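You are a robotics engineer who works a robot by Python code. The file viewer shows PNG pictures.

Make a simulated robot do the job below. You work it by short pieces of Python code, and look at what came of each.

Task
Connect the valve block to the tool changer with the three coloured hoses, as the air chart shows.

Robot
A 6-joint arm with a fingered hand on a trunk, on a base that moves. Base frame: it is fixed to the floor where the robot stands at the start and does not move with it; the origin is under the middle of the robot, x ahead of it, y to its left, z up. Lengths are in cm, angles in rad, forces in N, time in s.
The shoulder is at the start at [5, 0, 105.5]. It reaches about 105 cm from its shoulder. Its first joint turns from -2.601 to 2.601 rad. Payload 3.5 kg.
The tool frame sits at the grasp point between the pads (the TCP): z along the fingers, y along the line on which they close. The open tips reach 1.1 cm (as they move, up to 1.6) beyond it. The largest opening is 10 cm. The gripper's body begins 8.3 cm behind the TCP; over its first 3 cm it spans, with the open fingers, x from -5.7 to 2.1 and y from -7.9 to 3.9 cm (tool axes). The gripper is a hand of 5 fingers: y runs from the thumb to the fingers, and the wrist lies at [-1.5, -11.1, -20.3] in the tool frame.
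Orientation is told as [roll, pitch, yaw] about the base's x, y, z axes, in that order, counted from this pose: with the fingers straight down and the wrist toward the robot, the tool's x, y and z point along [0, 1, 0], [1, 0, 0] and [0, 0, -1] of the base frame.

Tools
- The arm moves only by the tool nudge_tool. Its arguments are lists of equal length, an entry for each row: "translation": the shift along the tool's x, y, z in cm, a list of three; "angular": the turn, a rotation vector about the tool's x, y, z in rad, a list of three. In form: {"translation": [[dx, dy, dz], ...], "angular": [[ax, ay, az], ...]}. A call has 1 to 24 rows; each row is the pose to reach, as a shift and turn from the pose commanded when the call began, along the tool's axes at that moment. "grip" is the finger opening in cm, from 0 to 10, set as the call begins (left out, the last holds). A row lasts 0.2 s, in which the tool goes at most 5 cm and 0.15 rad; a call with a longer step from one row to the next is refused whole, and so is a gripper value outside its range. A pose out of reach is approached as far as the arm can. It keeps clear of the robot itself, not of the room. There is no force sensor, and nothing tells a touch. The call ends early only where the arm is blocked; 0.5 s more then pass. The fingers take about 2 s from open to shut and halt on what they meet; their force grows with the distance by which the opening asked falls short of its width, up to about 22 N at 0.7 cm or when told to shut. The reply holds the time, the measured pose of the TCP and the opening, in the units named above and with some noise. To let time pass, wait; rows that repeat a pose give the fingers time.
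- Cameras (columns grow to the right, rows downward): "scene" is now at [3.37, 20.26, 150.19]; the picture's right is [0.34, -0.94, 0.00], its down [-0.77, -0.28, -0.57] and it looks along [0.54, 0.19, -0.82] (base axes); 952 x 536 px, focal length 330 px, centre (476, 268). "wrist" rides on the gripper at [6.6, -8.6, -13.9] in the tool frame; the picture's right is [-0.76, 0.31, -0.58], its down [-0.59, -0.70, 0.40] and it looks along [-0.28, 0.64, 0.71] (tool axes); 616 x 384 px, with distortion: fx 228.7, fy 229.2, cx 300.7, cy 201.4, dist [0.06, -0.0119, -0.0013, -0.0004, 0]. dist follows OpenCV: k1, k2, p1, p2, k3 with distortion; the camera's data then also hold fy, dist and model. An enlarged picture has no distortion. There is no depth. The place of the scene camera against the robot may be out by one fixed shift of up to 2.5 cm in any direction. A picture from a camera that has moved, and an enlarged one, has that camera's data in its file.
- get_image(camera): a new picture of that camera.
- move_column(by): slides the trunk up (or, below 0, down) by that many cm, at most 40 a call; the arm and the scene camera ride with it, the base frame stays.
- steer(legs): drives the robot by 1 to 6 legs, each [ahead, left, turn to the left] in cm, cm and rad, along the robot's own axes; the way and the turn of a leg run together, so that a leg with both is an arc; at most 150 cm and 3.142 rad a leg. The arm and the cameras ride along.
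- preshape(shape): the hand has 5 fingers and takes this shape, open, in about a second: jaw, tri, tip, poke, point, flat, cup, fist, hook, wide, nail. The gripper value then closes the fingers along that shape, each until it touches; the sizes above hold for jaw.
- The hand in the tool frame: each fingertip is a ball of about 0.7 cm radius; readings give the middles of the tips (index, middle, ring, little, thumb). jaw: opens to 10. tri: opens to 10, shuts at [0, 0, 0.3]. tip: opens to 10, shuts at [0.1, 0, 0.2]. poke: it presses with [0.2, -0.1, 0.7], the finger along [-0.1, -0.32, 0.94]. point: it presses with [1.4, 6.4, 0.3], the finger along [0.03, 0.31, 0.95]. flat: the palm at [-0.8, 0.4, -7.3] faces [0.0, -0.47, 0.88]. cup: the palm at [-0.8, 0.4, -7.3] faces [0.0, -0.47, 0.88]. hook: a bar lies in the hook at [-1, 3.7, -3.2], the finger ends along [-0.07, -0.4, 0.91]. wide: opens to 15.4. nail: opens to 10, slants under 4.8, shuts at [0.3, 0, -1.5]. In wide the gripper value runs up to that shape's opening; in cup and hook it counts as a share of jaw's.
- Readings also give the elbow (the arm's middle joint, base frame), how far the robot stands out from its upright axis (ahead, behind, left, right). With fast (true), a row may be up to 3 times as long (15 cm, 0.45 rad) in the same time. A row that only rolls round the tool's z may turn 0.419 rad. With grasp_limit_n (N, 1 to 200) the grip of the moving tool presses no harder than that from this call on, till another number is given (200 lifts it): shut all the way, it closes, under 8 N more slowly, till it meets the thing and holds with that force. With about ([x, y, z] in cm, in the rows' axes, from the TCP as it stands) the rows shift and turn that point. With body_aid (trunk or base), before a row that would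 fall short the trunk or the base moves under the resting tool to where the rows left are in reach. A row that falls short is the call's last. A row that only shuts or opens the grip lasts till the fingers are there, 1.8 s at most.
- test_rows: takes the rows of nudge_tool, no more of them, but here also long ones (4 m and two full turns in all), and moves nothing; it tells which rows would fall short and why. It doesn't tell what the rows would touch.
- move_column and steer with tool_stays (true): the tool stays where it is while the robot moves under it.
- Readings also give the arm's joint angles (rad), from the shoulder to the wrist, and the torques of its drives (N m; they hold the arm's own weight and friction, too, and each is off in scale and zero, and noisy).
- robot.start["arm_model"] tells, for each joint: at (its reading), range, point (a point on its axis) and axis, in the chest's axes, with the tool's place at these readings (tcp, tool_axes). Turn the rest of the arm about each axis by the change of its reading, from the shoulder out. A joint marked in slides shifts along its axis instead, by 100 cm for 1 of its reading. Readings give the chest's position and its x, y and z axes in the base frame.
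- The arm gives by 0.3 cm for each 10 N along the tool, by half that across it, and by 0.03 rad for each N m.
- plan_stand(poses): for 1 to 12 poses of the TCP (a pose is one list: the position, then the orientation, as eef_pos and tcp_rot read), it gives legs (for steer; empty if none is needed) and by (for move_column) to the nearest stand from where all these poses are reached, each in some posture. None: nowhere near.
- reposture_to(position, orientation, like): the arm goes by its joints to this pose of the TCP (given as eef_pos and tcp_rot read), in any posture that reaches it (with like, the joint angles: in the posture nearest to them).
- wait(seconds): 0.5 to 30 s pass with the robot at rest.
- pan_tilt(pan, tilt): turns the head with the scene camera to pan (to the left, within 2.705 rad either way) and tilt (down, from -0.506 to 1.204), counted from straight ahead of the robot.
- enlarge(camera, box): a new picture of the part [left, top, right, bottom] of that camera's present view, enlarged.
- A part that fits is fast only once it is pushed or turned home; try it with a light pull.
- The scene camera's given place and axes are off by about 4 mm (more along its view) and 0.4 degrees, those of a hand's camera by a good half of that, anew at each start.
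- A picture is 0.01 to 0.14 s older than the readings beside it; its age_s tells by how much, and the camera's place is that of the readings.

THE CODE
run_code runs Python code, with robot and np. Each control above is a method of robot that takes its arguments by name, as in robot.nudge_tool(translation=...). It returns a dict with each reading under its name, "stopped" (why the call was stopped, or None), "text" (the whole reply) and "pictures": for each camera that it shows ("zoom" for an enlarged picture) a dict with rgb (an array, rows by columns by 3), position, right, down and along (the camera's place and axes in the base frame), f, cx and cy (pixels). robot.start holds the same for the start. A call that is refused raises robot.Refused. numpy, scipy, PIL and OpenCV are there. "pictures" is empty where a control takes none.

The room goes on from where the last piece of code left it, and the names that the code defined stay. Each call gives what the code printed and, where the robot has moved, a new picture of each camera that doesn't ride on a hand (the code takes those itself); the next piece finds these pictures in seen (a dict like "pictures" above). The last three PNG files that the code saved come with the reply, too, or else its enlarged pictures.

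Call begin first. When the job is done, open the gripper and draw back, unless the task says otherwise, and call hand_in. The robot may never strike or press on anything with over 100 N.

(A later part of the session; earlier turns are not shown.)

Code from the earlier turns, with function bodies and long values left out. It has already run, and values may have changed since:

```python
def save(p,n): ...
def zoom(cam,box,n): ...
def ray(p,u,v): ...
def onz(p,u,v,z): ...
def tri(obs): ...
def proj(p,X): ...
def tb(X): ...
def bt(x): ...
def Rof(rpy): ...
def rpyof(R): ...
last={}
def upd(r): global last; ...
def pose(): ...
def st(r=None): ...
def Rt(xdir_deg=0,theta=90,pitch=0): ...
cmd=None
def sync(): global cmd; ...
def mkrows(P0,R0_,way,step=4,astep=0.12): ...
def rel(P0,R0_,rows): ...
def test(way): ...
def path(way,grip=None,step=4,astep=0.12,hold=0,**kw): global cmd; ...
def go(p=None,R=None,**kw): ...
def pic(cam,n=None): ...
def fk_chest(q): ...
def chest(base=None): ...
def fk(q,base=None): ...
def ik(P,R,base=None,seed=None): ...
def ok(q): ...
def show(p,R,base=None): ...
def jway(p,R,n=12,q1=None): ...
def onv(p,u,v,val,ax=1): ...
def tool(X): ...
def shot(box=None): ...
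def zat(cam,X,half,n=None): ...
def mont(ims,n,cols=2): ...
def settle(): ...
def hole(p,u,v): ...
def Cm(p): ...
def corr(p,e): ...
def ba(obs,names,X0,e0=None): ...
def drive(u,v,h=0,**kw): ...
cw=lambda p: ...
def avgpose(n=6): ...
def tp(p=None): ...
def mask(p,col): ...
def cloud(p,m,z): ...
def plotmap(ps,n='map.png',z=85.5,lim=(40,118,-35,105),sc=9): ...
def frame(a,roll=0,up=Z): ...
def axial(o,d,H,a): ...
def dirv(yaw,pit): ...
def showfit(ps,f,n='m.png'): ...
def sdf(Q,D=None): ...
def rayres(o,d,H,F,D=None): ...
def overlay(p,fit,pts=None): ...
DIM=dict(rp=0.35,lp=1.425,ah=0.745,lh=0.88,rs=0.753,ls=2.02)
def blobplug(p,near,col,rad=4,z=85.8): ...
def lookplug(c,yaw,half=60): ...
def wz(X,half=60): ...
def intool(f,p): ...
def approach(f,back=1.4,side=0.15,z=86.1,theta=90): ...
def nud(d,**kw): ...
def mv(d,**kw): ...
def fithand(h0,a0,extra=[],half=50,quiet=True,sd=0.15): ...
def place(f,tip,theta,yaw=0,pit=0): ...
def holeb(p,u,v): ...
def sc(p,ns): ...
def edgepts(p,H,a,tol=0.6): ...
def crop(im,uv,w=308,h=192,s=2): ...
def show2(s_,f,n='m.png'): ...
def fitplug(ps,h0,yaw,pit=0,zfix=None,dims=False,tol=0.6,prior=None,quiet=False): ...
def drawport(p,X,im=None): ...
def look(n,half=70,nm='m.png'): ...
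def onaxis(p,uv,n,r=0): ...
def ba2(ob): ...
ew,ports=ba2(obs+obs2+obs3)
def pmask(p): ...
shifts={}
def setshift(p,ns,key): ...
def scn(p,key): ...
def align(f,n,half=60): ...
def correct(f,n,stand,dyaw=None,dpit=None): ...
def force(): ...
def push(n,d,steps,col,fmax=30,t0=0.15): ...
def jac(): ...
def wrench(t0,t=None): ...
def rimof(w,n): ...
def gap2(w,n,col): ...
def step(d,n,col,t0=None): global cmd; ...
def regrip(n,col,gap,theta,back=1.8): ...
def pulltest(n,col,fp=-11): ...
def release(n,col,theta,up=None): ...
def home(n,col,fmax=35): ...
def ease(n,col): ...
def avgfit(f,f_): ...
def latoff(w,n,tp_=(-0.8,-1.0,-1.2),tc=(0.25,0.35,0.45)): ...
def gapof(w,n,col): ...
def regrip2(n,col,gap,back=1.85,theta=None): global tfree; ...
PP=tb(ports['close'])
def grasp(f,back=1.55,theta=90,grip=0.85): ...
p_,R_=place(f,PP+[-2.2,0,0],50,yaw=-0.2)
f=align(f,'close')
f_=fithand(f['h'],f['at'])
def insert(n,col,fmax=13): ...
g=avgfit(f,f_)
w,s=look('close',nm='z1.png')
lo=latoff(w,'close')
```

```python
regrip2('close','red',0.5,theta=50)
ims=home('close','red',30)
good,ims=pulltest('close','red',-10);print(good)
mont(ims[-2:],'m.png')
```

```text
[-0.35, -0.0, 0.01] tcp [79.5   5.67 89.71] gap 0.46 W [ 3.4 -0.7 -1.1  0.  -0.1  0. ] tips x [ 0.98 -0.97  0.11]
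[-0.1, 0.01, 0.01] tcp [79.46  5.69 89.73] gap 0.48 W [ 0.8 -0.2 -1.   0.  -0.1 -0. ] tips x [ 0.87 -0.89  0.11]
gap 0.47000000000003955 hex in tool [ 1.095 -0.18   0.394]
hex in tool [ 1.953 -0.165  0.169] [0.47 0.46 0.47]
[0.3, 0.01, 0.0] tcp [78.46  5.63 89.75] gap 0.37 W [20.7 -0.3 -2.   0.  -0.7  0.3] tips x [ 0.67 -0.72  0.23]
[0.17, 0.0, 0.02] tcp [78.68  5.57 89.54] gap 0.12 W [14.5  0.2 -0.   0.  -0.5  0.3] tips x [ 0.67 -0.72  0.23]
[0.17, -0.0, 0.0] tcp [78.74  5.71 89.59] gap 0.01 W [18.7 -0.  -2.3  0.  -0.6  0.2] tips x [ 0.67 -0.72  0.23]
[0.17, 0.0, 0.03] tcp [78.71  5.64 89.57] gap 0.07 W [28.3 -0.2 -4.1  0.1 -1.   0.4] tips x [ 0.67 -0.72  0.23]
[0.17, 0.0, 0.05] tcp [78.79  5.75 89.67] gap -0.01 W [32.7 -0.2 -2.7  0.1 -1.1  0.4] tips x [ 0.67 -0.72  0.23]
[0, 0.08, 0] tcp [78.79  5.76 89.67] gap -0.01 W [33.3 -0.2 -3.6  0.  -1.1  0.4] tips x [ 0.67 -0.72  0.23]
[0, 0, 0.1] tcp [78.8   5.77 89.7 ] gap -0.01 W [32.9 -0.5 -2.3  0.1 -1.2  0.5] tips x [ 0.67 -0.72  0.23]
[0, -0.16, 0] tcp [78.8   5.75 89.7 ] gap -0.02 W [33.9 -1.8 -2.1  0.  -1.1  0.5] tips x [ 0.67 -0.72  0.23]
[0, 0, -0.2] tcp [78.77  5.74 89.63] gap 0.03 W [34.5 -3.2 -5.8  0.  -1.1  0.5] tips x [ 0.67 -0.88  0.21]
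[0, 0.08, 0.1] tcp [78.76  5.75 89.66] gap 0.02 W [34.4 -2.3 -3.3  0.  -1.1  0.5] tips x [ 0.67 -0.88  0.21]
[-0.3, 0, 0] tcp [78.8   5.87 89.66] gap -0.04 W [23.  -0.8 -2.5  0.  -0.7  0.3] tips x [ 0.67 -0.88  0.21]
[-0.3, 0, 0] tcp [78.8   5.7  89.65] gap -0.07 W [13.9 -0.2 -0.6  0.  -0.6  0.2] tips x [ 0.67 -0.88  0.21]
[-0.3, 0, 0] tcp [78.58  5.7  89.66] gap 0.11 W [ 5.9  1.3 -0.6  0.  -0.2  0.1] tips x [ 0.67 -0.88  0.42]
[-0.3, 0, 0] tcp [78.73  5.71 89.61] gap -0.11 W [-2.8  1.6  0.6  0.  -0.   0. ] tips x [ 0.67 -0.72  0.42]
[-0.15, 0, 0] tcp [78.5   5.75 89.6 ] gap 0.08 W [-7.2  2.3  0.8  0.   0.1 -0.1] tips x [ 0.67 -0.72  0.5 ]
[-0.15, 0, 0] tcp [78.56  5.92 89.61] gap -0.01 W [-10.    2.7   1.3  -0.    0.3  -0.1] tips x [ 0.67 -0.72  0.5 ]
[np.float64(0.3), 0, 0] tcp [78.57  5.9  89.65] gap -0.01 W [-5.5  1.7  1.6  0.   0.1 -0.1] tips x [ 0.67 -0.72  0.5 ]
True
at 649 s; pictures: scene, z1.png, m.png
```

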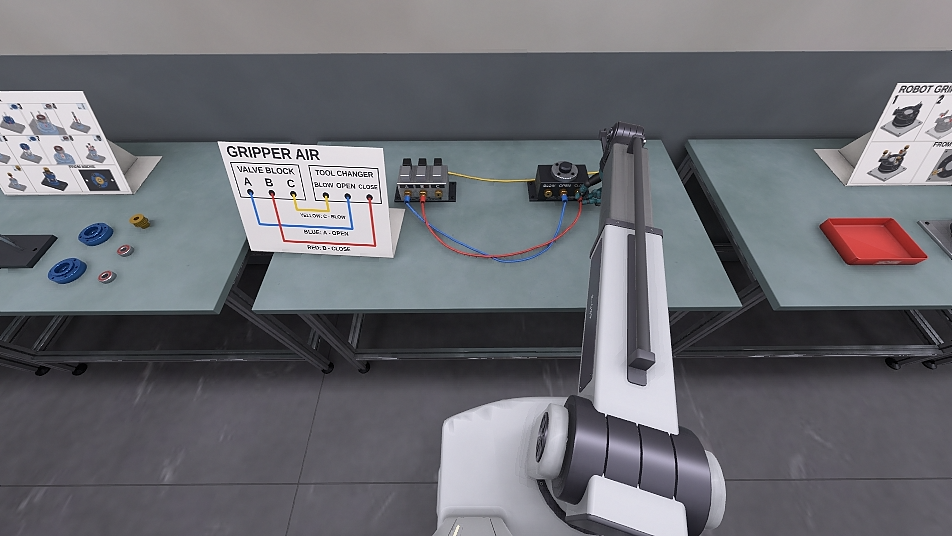

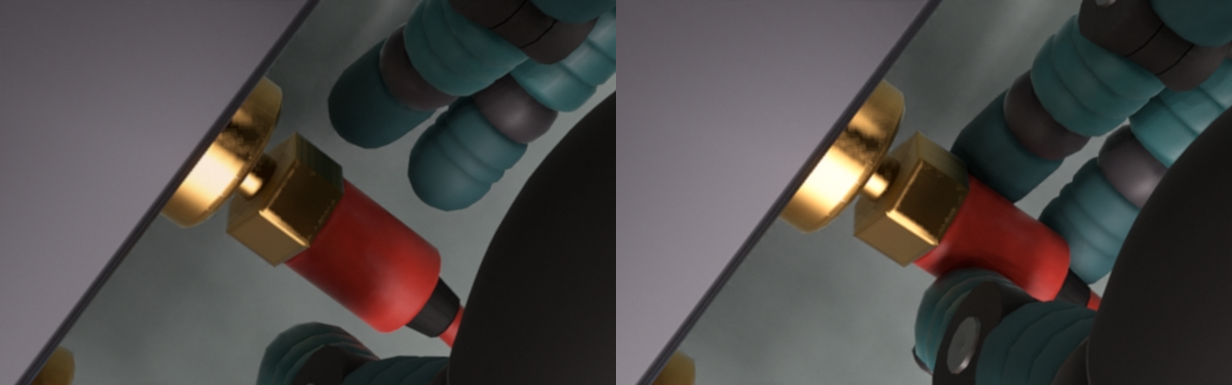

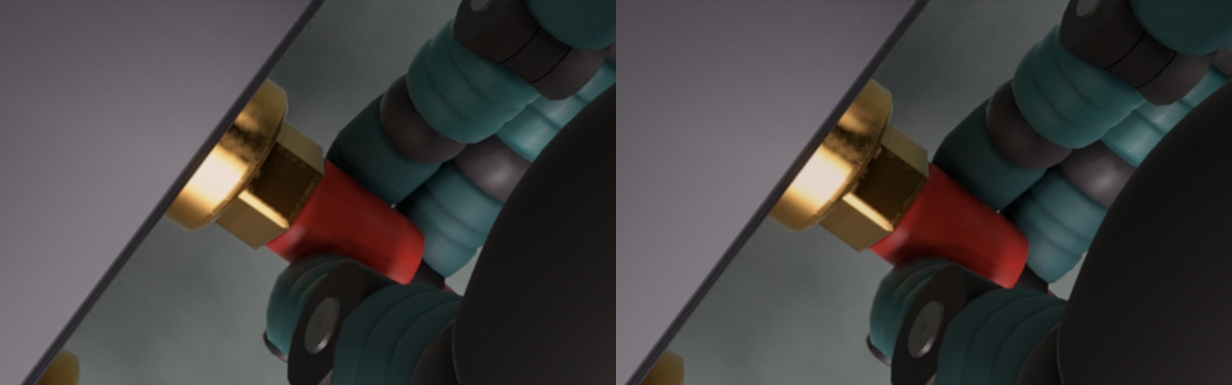

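```python
step([0.15,0,0],'close','red')
wC=release('close','red',50)
```

```text
[0.15, 0, 0] tcp [78.62  5.84 89.66] gap 0.12 W [-2.9  1.4 -0.1  0.  -0.  -0. ] tips x [ 0.86 -1.25  0.26]
[ 80.817  -0.437 110.588] gap [0.   0.   0.01] [0.08  nan]
at 655 s; pictures: scene, m.png
```

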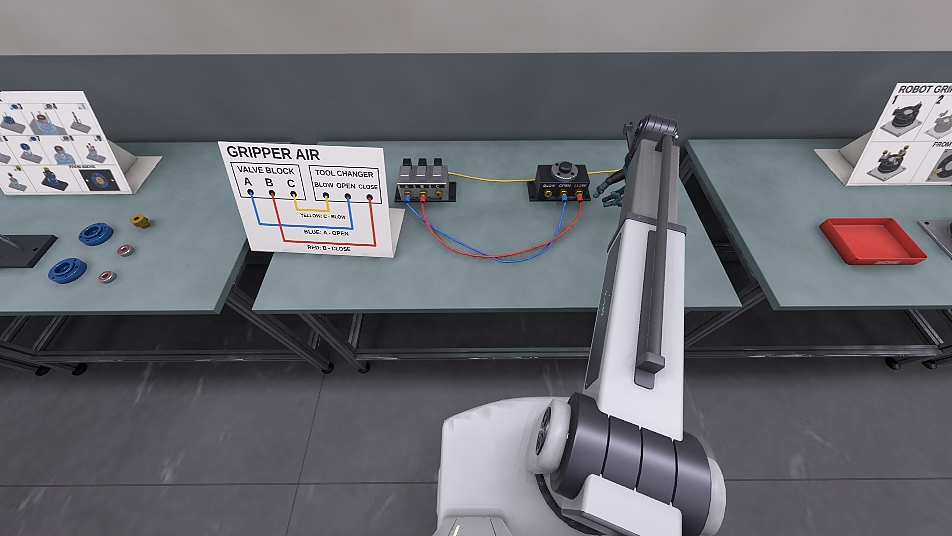

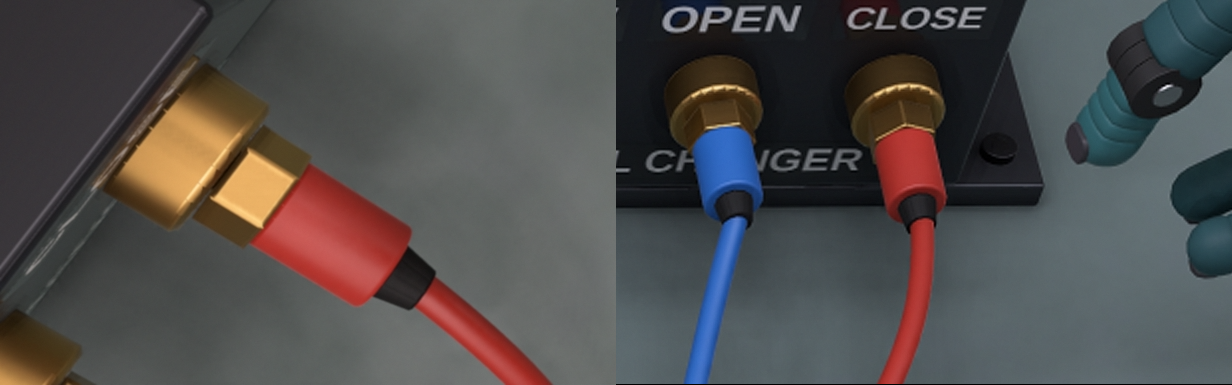

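```python
path([(bt([72,0,104]),Rt(10,60)),(bt([76,25,108]),Rt(70,90))],step=3.5)
drive(9,22)
go([90,30,106],Rt(90,90));settle()
pw=cw(pic('wrist','w.png'));im=plotmap(pw,'m.png',lim=(78,112,-30,65),sc=11)
```

```text
t 659.5 stopped None tcp(UVZ) [ 82.186  24.754 108.15 ] x [0.344 0.939 0.005] z [ 0.006  0.003 -1.   ] gap 3.07 
  q [-0.094, 1.71, 0.0, 0.098, -0.284, -1.122, 0.487] base [ 9.08  22.343] 0.324 chest z 120.23
at 661 s; pictures: scene, w.png, m.png
```

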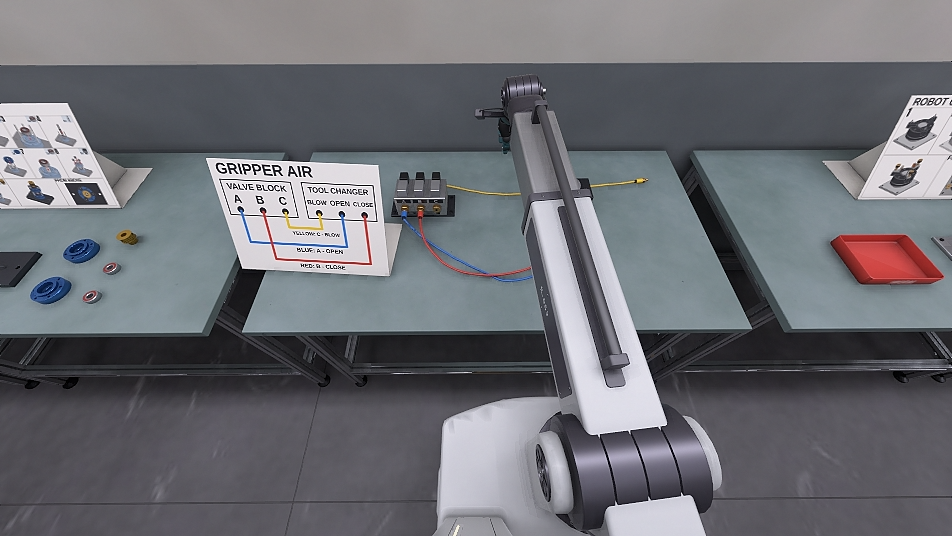

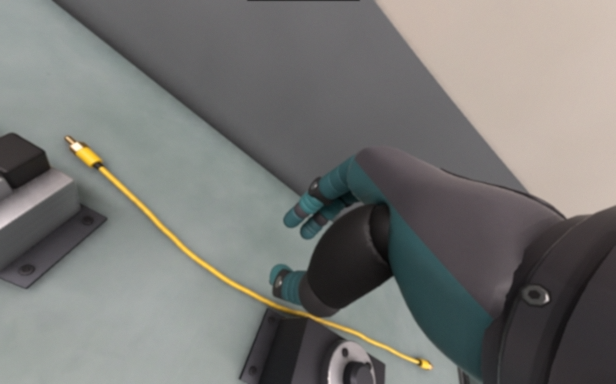

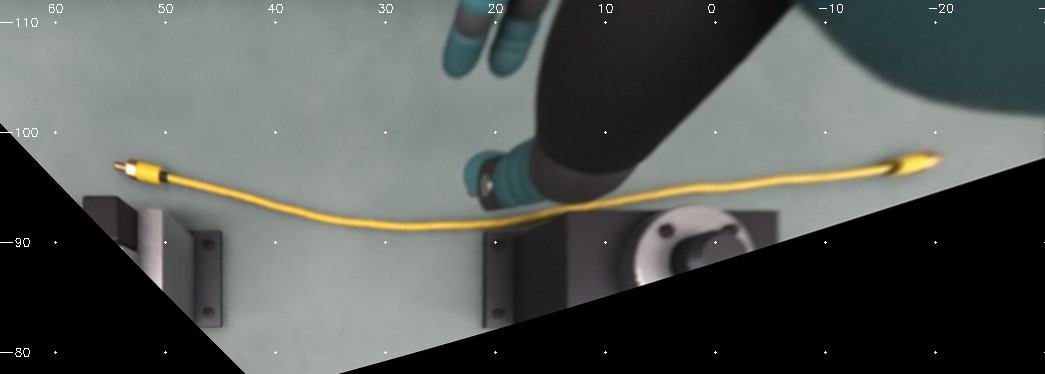

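```python
go([92,35,90],Rt(85,90),grip=2.6,step=2.5);settle();err=tb(tp()[0]-cmd[0]);print(err)
go(np.array([92,35,86.15])-err,step=1);go(grip=1.3,hold=4)
go(np.array([86,32.5,86.15])-err,step=0.8);h1=pic('wrist')
go(np.array([79,30.5,86.15])-err,Rt(75,90),step=0.8);settle();h2=pic('wrist')
mont([h1,h2],'m.png');im=plotmap(cw(h2),'z1.png',lim=(68,102,15,60),sc=12)
```

```text
[ 0.139  0.198 -0.019]
at 672 s; pictures: scene, m.png, z1.png
```

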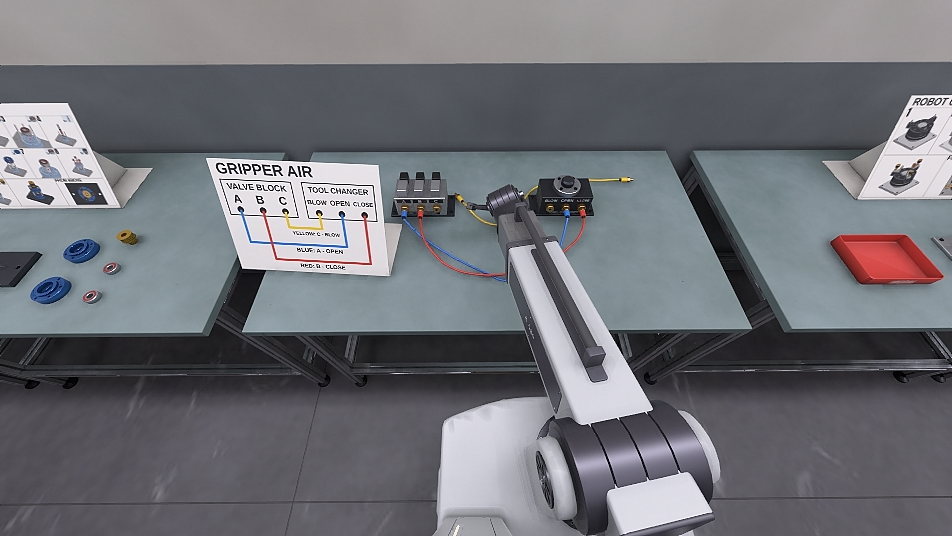

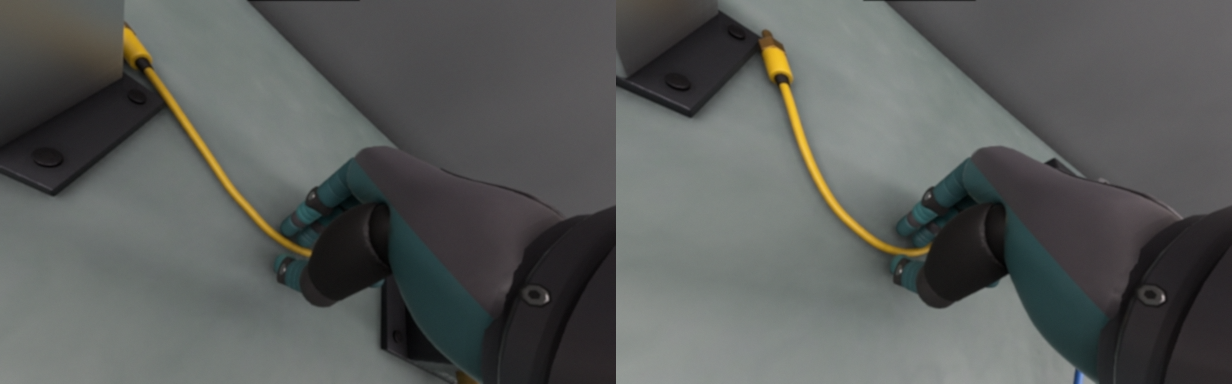

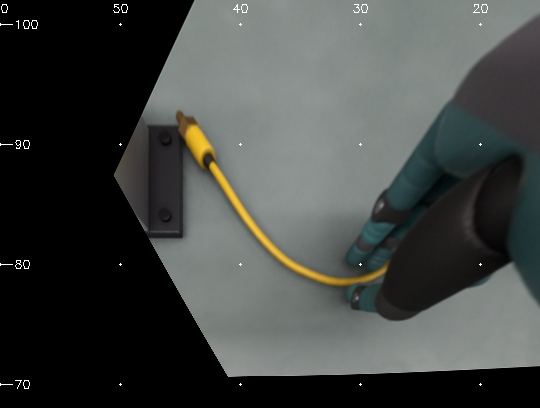

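```python
mv([0,0,0.15]);drive(2.7,22.3,tool_stays=True)
cur=tb(cmd[0]);err=tb(tp()[0]-cmd[0]);print(err,cur)
go(np.array([78.5,30.4,86.15])-err);go(np.array([70,28,86.15])-err,Rt(70,90),step=0.8);settle();h2=pic('wrist')
im=plotmap(cw(h2),None,lim=(62,96,15,60),sc=12);mont([h2,im],'m.png')
```

```text
t 675.1 stopped None tcp(UVZ) [78.983 30.248 86.32 ] x [0.256 0.967 0.004] z [ 0.001  0.004 -1.   ] gap 1.31 
  q [-0.164, 1.349, 0.0, 0.143, -0.351, -0.778, 0.599] base [ 2.391 21.886] 0.328 chest z 120.15
[-0.115  0.042  0.052] [78.983 30.248 86.32 ]
at 679 s; pictures: scene, m.png
```

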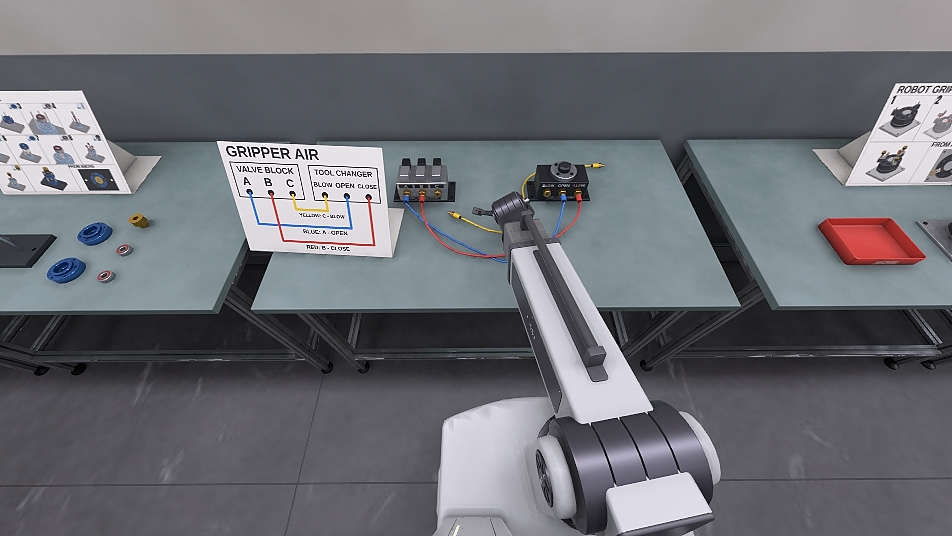

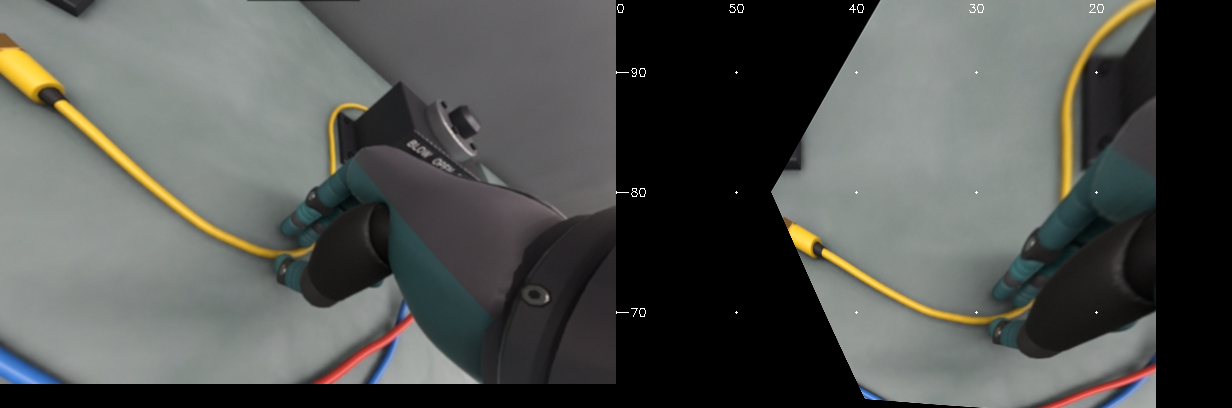

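```python
go(grip=3.2,hold=4);mv([0,0,8],step=1.5)
go([74.5,42,93],Rt(50,90),step=2.5);settle()
pw=cw(pic('wrist'));im=plotmap(pw,None,lim=(62,92,25,62),sc=12);mont([pw,im],'m.png')
```

```text
at 685 s; pictures: scene, m.png
```

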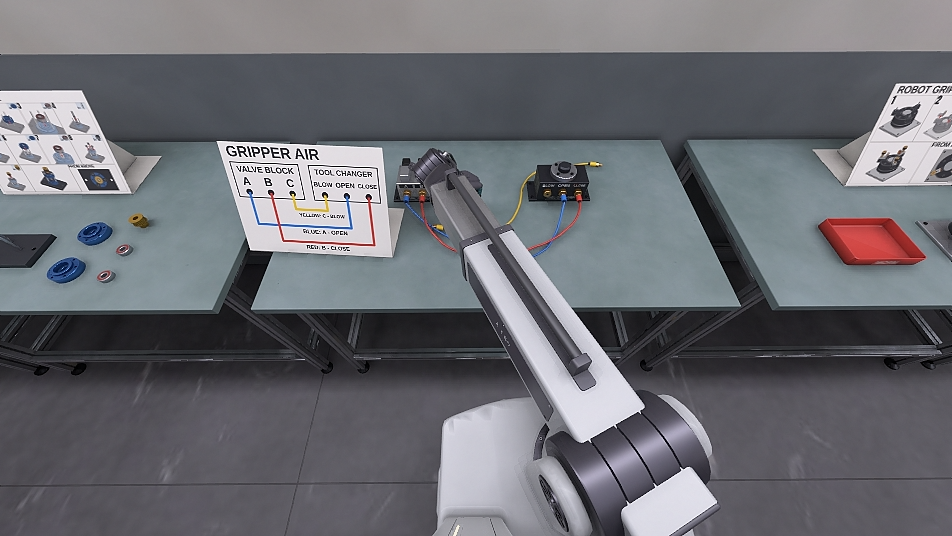

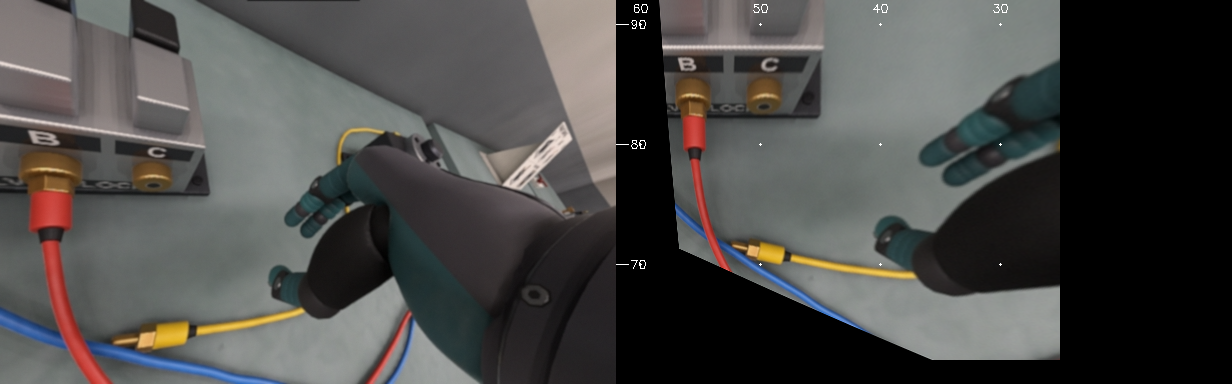

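```python
go([70.2,43,90],Rt(82,90),grip=2.2,step=2);settle();err=tb(tp()[0]-cmd[0]);print(err)
go(np.array([70.0,43,86.05])-err,step=1);h1=pic('wrist')
go(grip=0,grasp_limit_n=10,hold=4);print(last['fingertips'])
go(np.array([75,33,86.25])-err,Rt(75,90),step=0.8);settle();h2=pic('wrist')
go(grip=3.2,hold=5);mv([0,0,6],step=1.5);settle();h3=pic('wrist')
im=plotmap(cw(h3),None,lim=(62,92,15,62),sc=12);mont([h1,h2,h3,im],'m.png')
```

```text
[-0.08   0.134  0.075]
[[0.86, 1.13, 0.25], [-0.74, 0.41, 0.52], [-2.24, -1.62, -4.11], [-3.31, -1.59, -4.86], [0.01, -1.19, 0.49]]
at 698 s; pictures: scene, m.png
```

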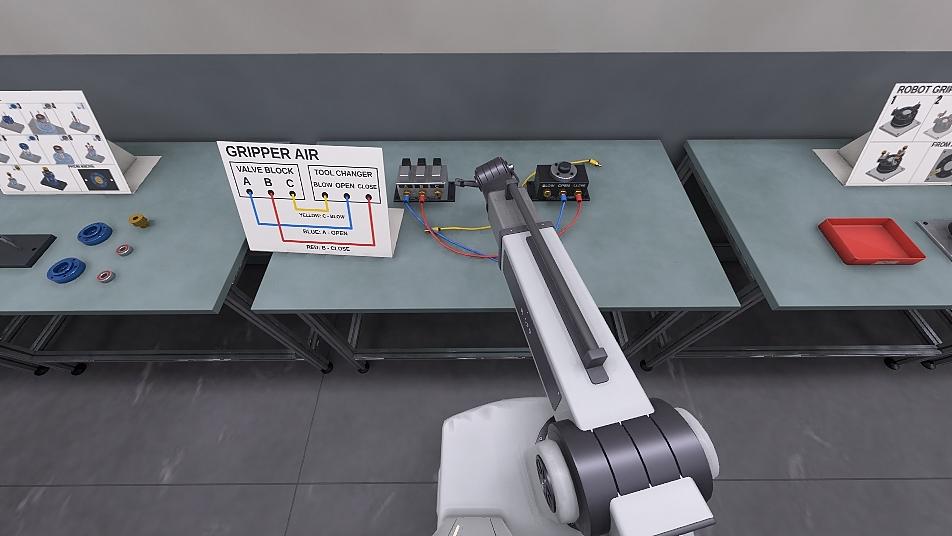

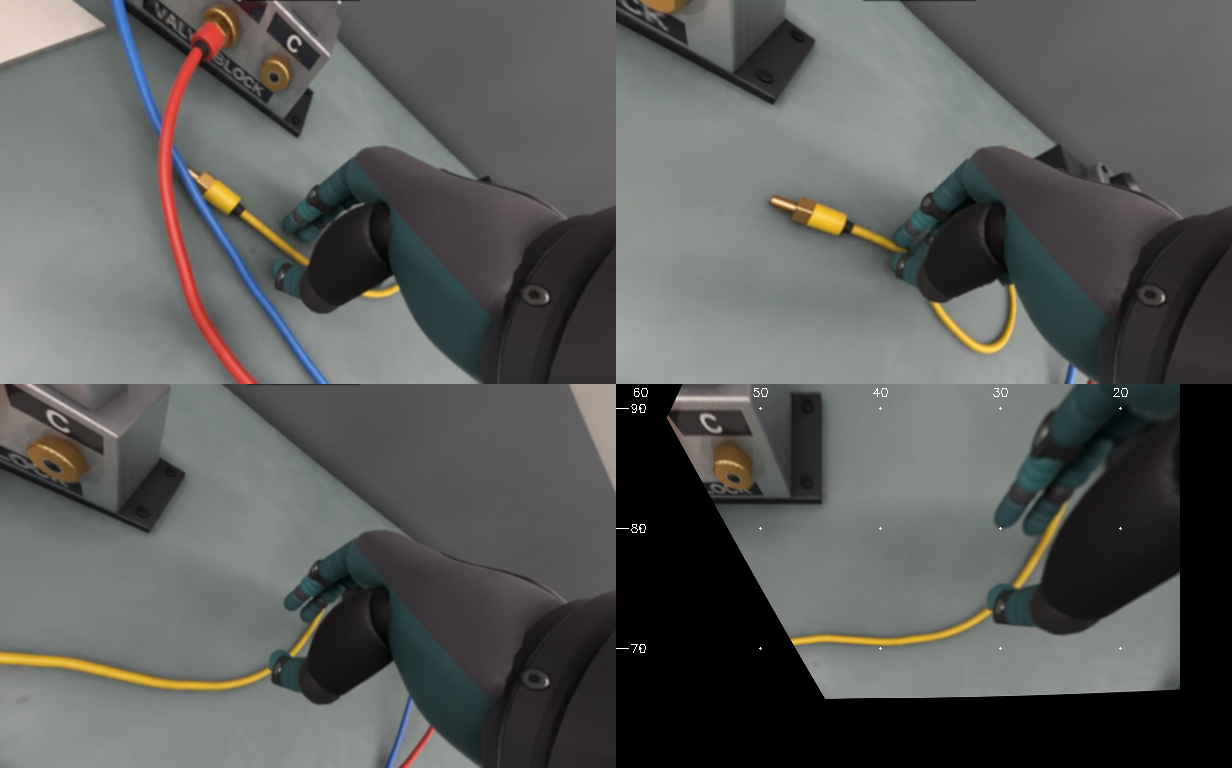

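```python
go([72,36,104],Rt(85,90),step=3);settle();v1=cw(pic('wrist'))
go([86,14,108],Rt(90,90),step=3);settle();v2=cw(pic('wrist'))
go([70,14,106],Rt(80,90),step=3);settle();v3=cw(pic('wrist'))
lim=(52,106,-15,65)
mont([plotmap(v,None,lim=lim,sc=8) for v in (v1,v2,v3)],'m.png')
sz=zat('scene',bt([72,45,86]),70,'z1.png')
```

```text
at 706 s; pictures: scene, m.png, z1.png
```

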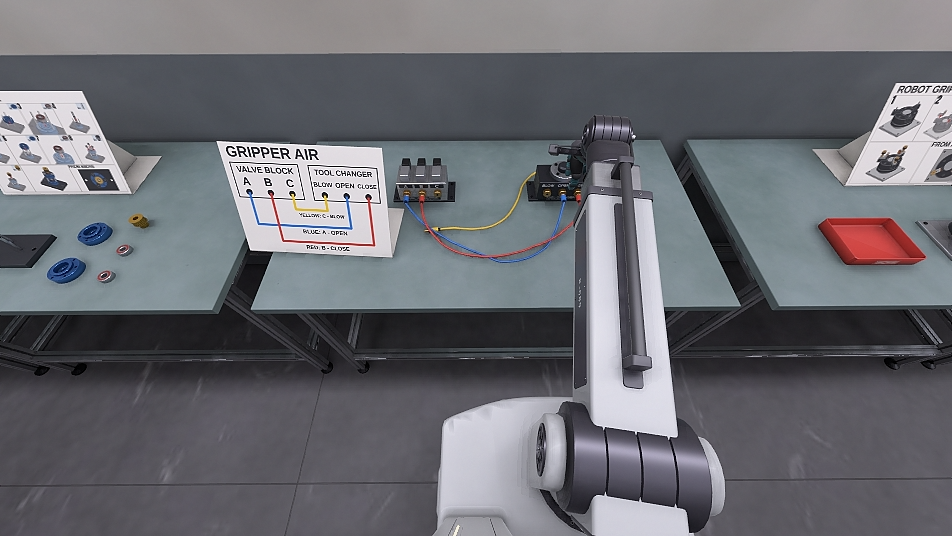

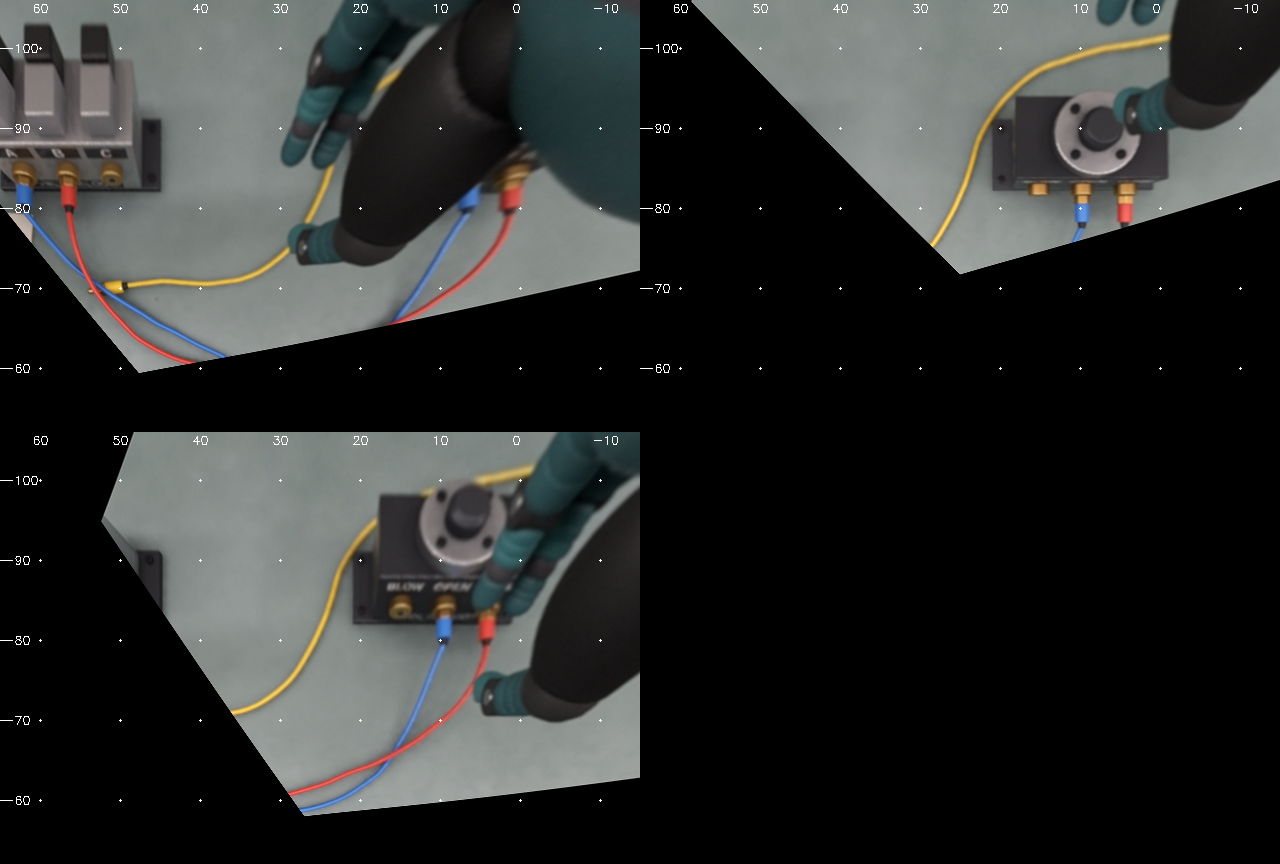

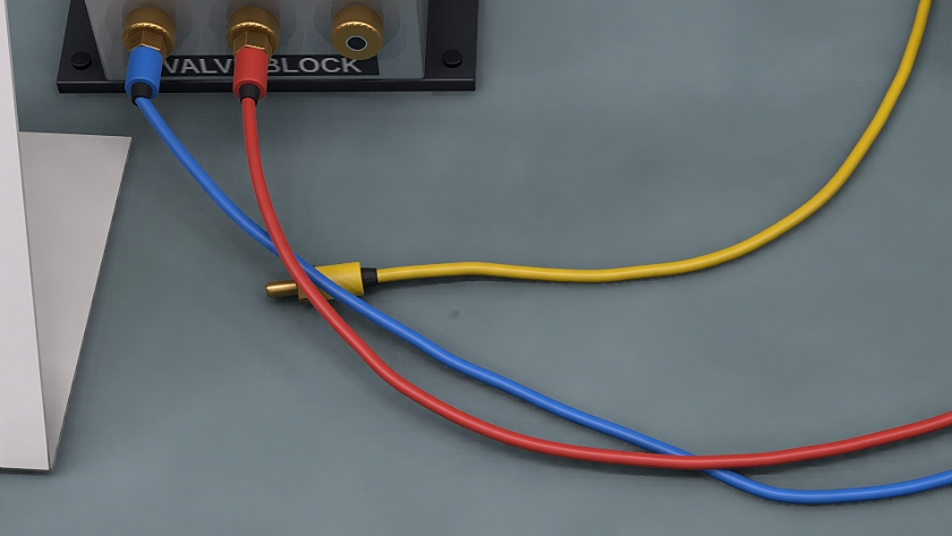

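```python
drive(11,6)
go([97,-10,97],Rt(90,90),step=3);settle()
pw=cw(pic('wrist'));im=plotmap(pw,None,lim=(85,112,-25,15),sc=12);mont([pw,im],'m.png')
```

```text
t 708.0 stopped None tcp(UVZ) [ 78.238  -1.831 106.03 ] x [0.173 0.985 0.001] z [ 0.001  0.001 -1.   ] gap 3.46 
  q [0.141, 1.688, 0.0, 0.038, -0.019, -1.042, 0.031] base [11.317  5.944] 0.321 chest z 120.24
at 711 s; pictures: scene, m.png
```

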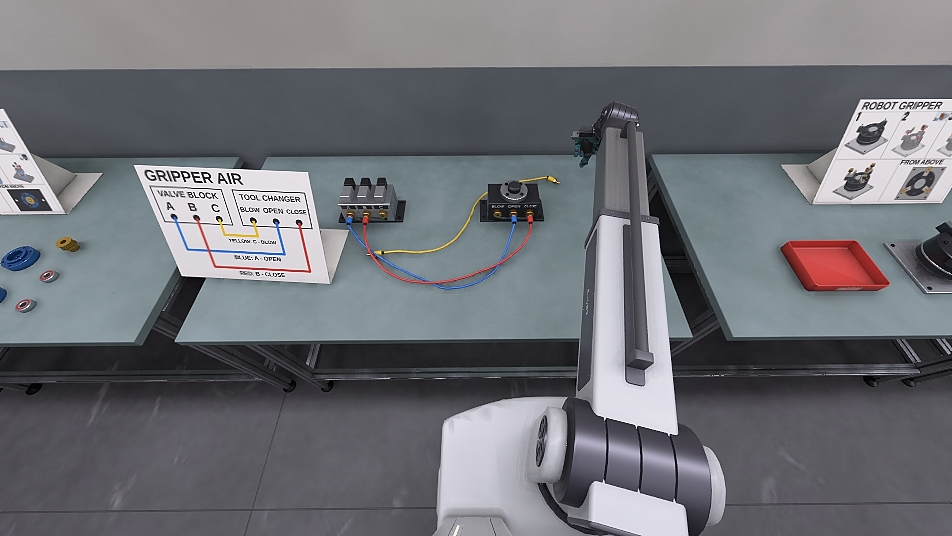

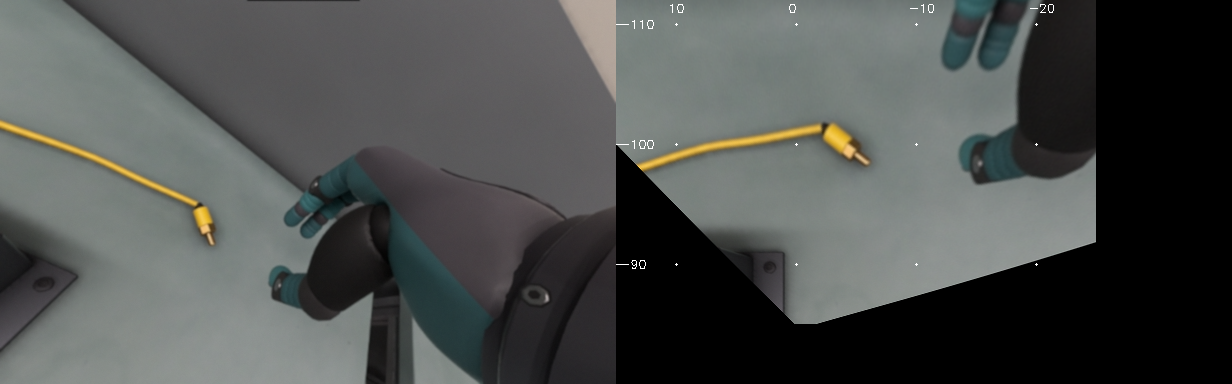

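```python
f=lookplug([99.8,-4.2],-130)
yaw=np.degrees(f['x'][3])+180;c=tb(f['H']-f['a']*1.45);c[2]=86.1
show(c,Rt(yaw,90))
go(c+[0,0,3],Rt(yaw,90),step=2.5,grip=3.2);settle();err=tb(tp()[0]-cmd[0]);go(c-err,step=0.8);settle();h1=pic('wrist')
go(grip=0.8,grasp_limit_n=200,hold=7);print(last['fingertips'])
go(c-err+[0,-1,0.8],step=0.8);go([100,-12,87],Rt(80,90),step=0.8);settle();h2=pic('wrist');mont([h1,h2],'m.png')
```

```text
hex front [99.126 -4.913 85.807] yaw,pitch,roll [-128.841   -0.21    39.419] n [427] med res 0.014
   [100.035  -3.784  86.1  ] [ 0.047  1.387  0.     0.274 -0.47  -0.894  0.83 ] True
   [100.035  -3.784  86.1  ] [ 0.047  1.387  0.     0.274  2.671  0.894 -2.312] True
[[0.87, 1.17, 0.39], [-0.79, 1.08, 0.39], [-2.32, -1.91, -5.4], [-3.25, -1.7, -6.14], [-0.04, -1.42, 0.25]]
at 720 s; pictures: scene, m.png
```

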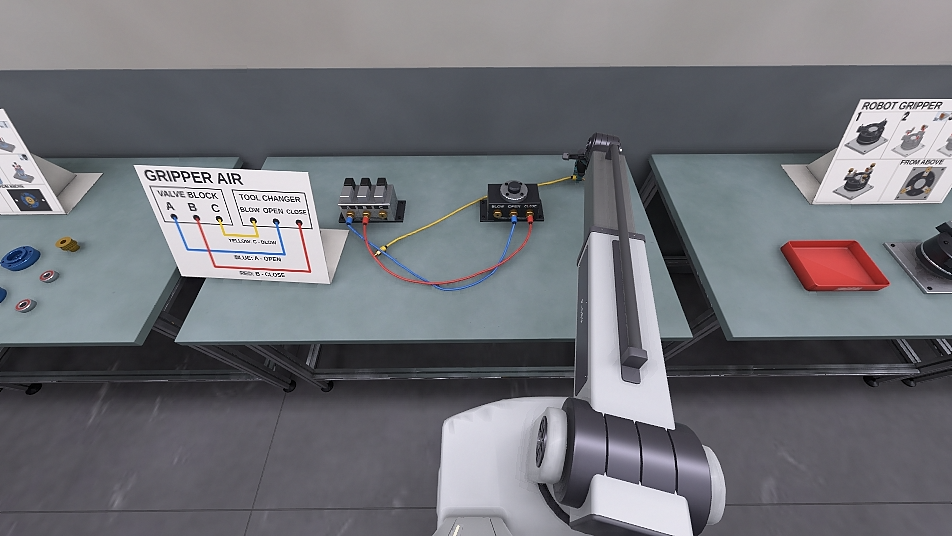

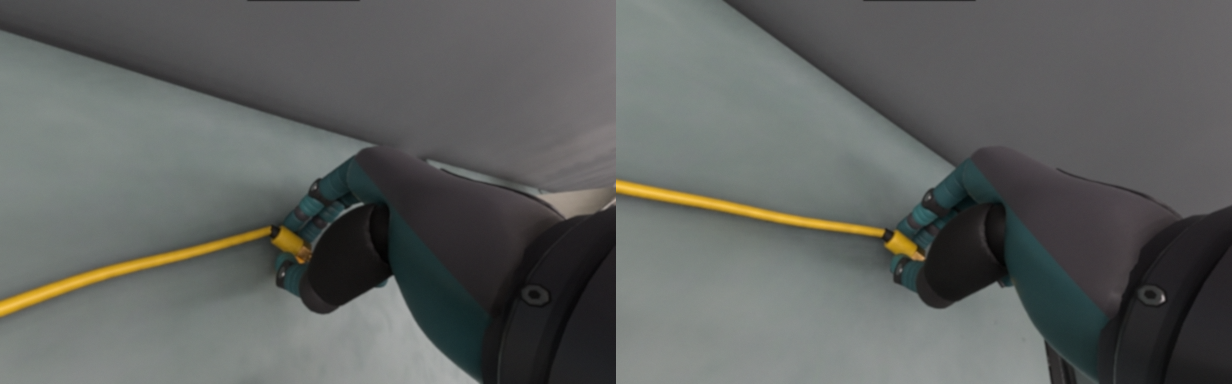

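```python
go([99,-22,87],Rt(85,90),step=0.8);go(np.array([99,-21.7,86.2])-err,step=0.5);go(grip=3.2,hold=5);mv([0,0,10],step=2);settle()
s3=pic('scene');q=dict(s3);q['position']=s3['position']+shifts['V']
plotmap(q,'m.png',lim=(50,112,-35,70),sc=10);
```

```text
at 729 s; pictures: scene, m.png
```

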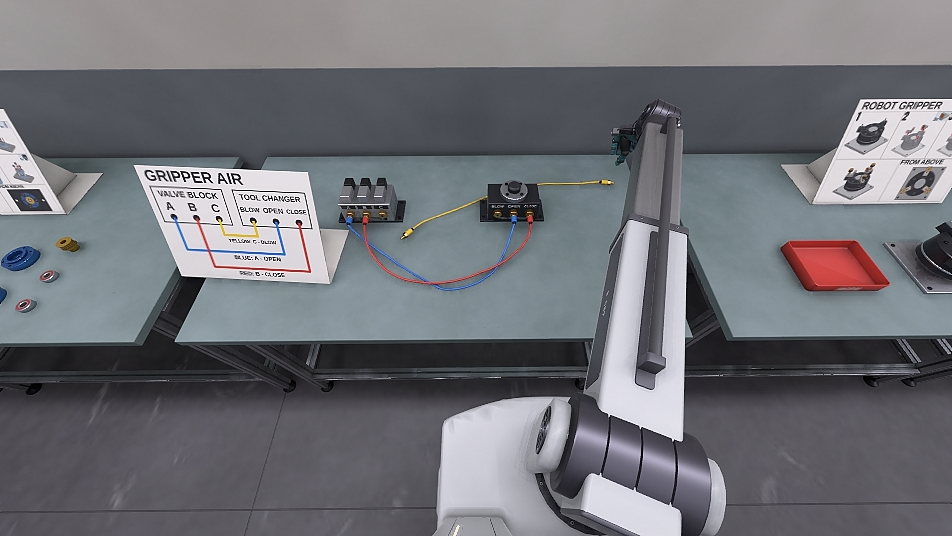

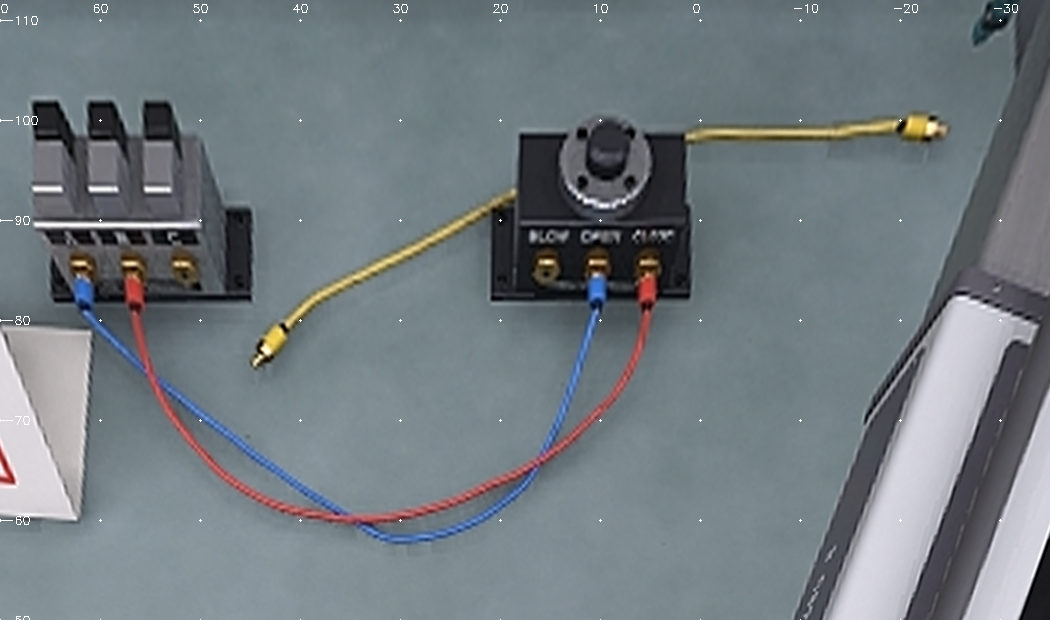

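```python
go([82,-5,106],Rt(90,90),step=3.5)
drive(0,20)
sv=zat('scene',ports['C'],45);setshift(sv,['C'],'V')
w=[(bt([74,30,104]),Rt(115,90)),(bt([78.5,41.5,93]),Rt(138,90))]
for P,R in w+[(bt([56,52,96]),Rt(100,90)),(bt([64,50,96]),Rt(50,75))]: print(tb(P),[ (q.round(2),ok(q)) for q in ik(P,R) if q[5]<0])
path(w,step=3);settle()
f=lookplug([77.7,43],140);pw=pic('wrist');mont([overlay(f['p'],f,f['E'][0][0]),pw],'m.png')
```

```text
t 733.1 stopped None tcp(UVZ) [ 70.653   8.673 106.   ] x [ 0.006  1.    -0.002] z [-0.004 -0.002 -1.   ] gap 3.38 
  q [0.22, 1.677, 0.0, 0.086, 0.152, -1.052, -0.257] base [-0.202 19.963] 0.329 chest z 120.34
scene align [array([-0.15,  0.08, -0.14])]
V [-0.698 -0.468 -0.84 ]
[ 74.  30. 104.] [(array([-0.08,  1.64,  0.  ,  0.12,  0.25, -1.04, -0.43]), True)]
[78.5 41.5 93. ] [(array([-0.19,  1.47,  0.  ,  0.21,  0.46, -0.98, -0.82]), True)]
[56. 52. 96.] [(array([-0.63,  1.49,  0.  ,  0.02, -0.33, -0.92,  0.57]), True)]
[64. 50. 96.] [(array([-0.55,  1.54,  0.  ,  0.15, -0.37, -1.42,  1.27]), True)]
hex front [76.415 43.824 85.811] yaw,pitch,roll [138.25   -0.585  21.865] n [390] med res 0.013
at 737 s; pictures: scene, m.png
```

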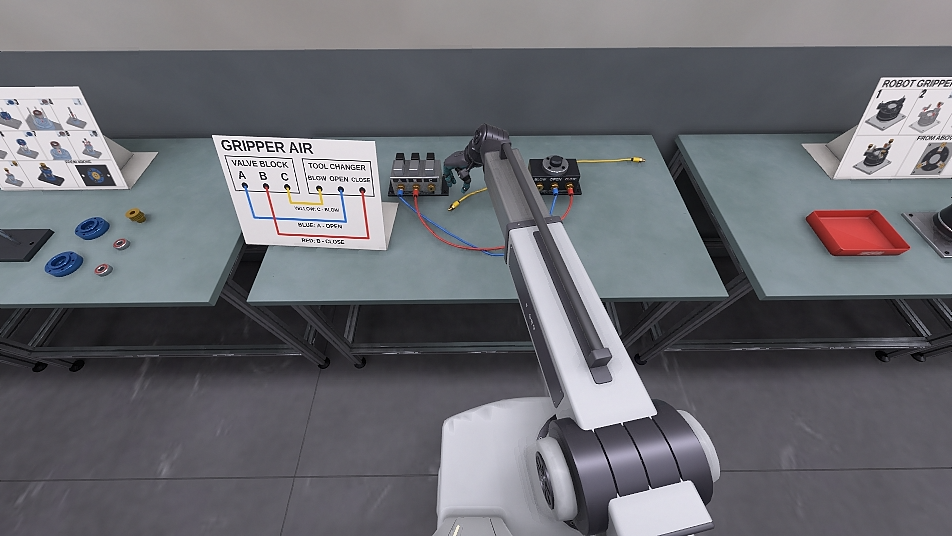

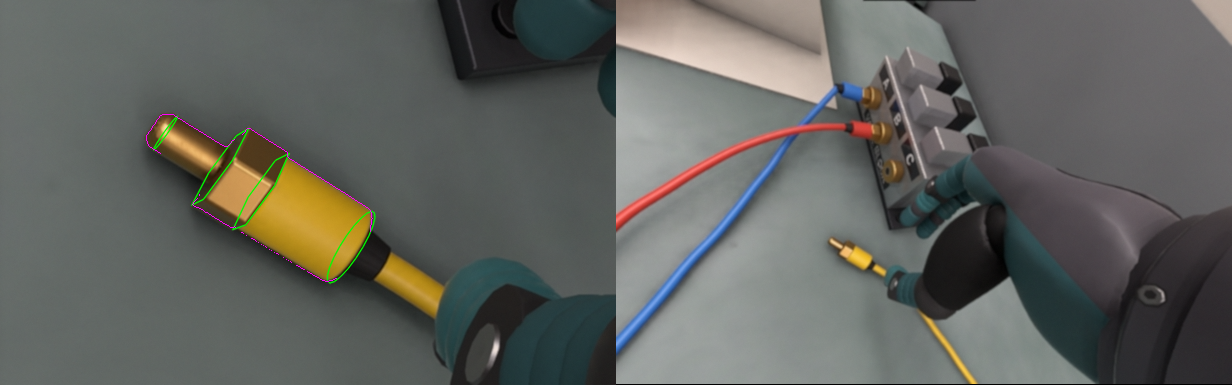

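```python
for rs,ls in ((0.753,2.02),(0.77,2.03),(0.785,2.04),(0.8,2.05)):
    DIM['rs'],DIM['ls']=rs,ls
    g=fitplug([f['p']],f['x'][:3],np.degrees(f['x'][3]));print(rs,g['x'][2])
DIM['rs'],DIM['ls']=0.78,2.04
f=grasp(f,1.6)
```

```text
hex front [76.338 43.784 86.003] yaw,pitch,roll [138.527   0.091  20.367] n [390] med res 0.012
0.753 86.00349099745506
hex front [76.41  43.827 85.809] yaw,pitch,roll [138.266  -0.315  22.725] n [390] med res 0.009
0.77 85.8086187707231
hex front [76.459 43.854 85.679] yaw,pitch,roll [138.486   0.354  23.123] n [390] med res 0.007
0.785 85.67900716004661
hex front [76.531 43.897 85.487] yaw,pitch,roll [138.12   -0.403  24.747] n [390] med res 0.01
0.8 85.48704768821807
err [ 0.093  0.197 -0.025]
hex front [76.449 43.978 85.782] yaw,pitch,roll [140.026   1.485  18.212] n [226] med res 0.018
in tool [ 1.56  -0.105  0.25 ] [ 0.999 -0.033 -0.025] tcp [77.681 43.016 86.029] [-0.22, 16.14, -0.33, -5.32, 0.41, 0.8, -0.17]
plug tip [75.608 44.843 87.365] yaw,pitch [137.1  -1.7] | in tool: hex [1.633 0.012 0.594] axis [0.999 0.017 0.029] tip [3.057 0.037 0.635] n [269]
1.29 [[0.87, 1.15, 0.39], [-0.75, 1.1, 0.39], [-0.01, -1.4, 0.19]]
at 745 s; pictures: scene, m.png
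```

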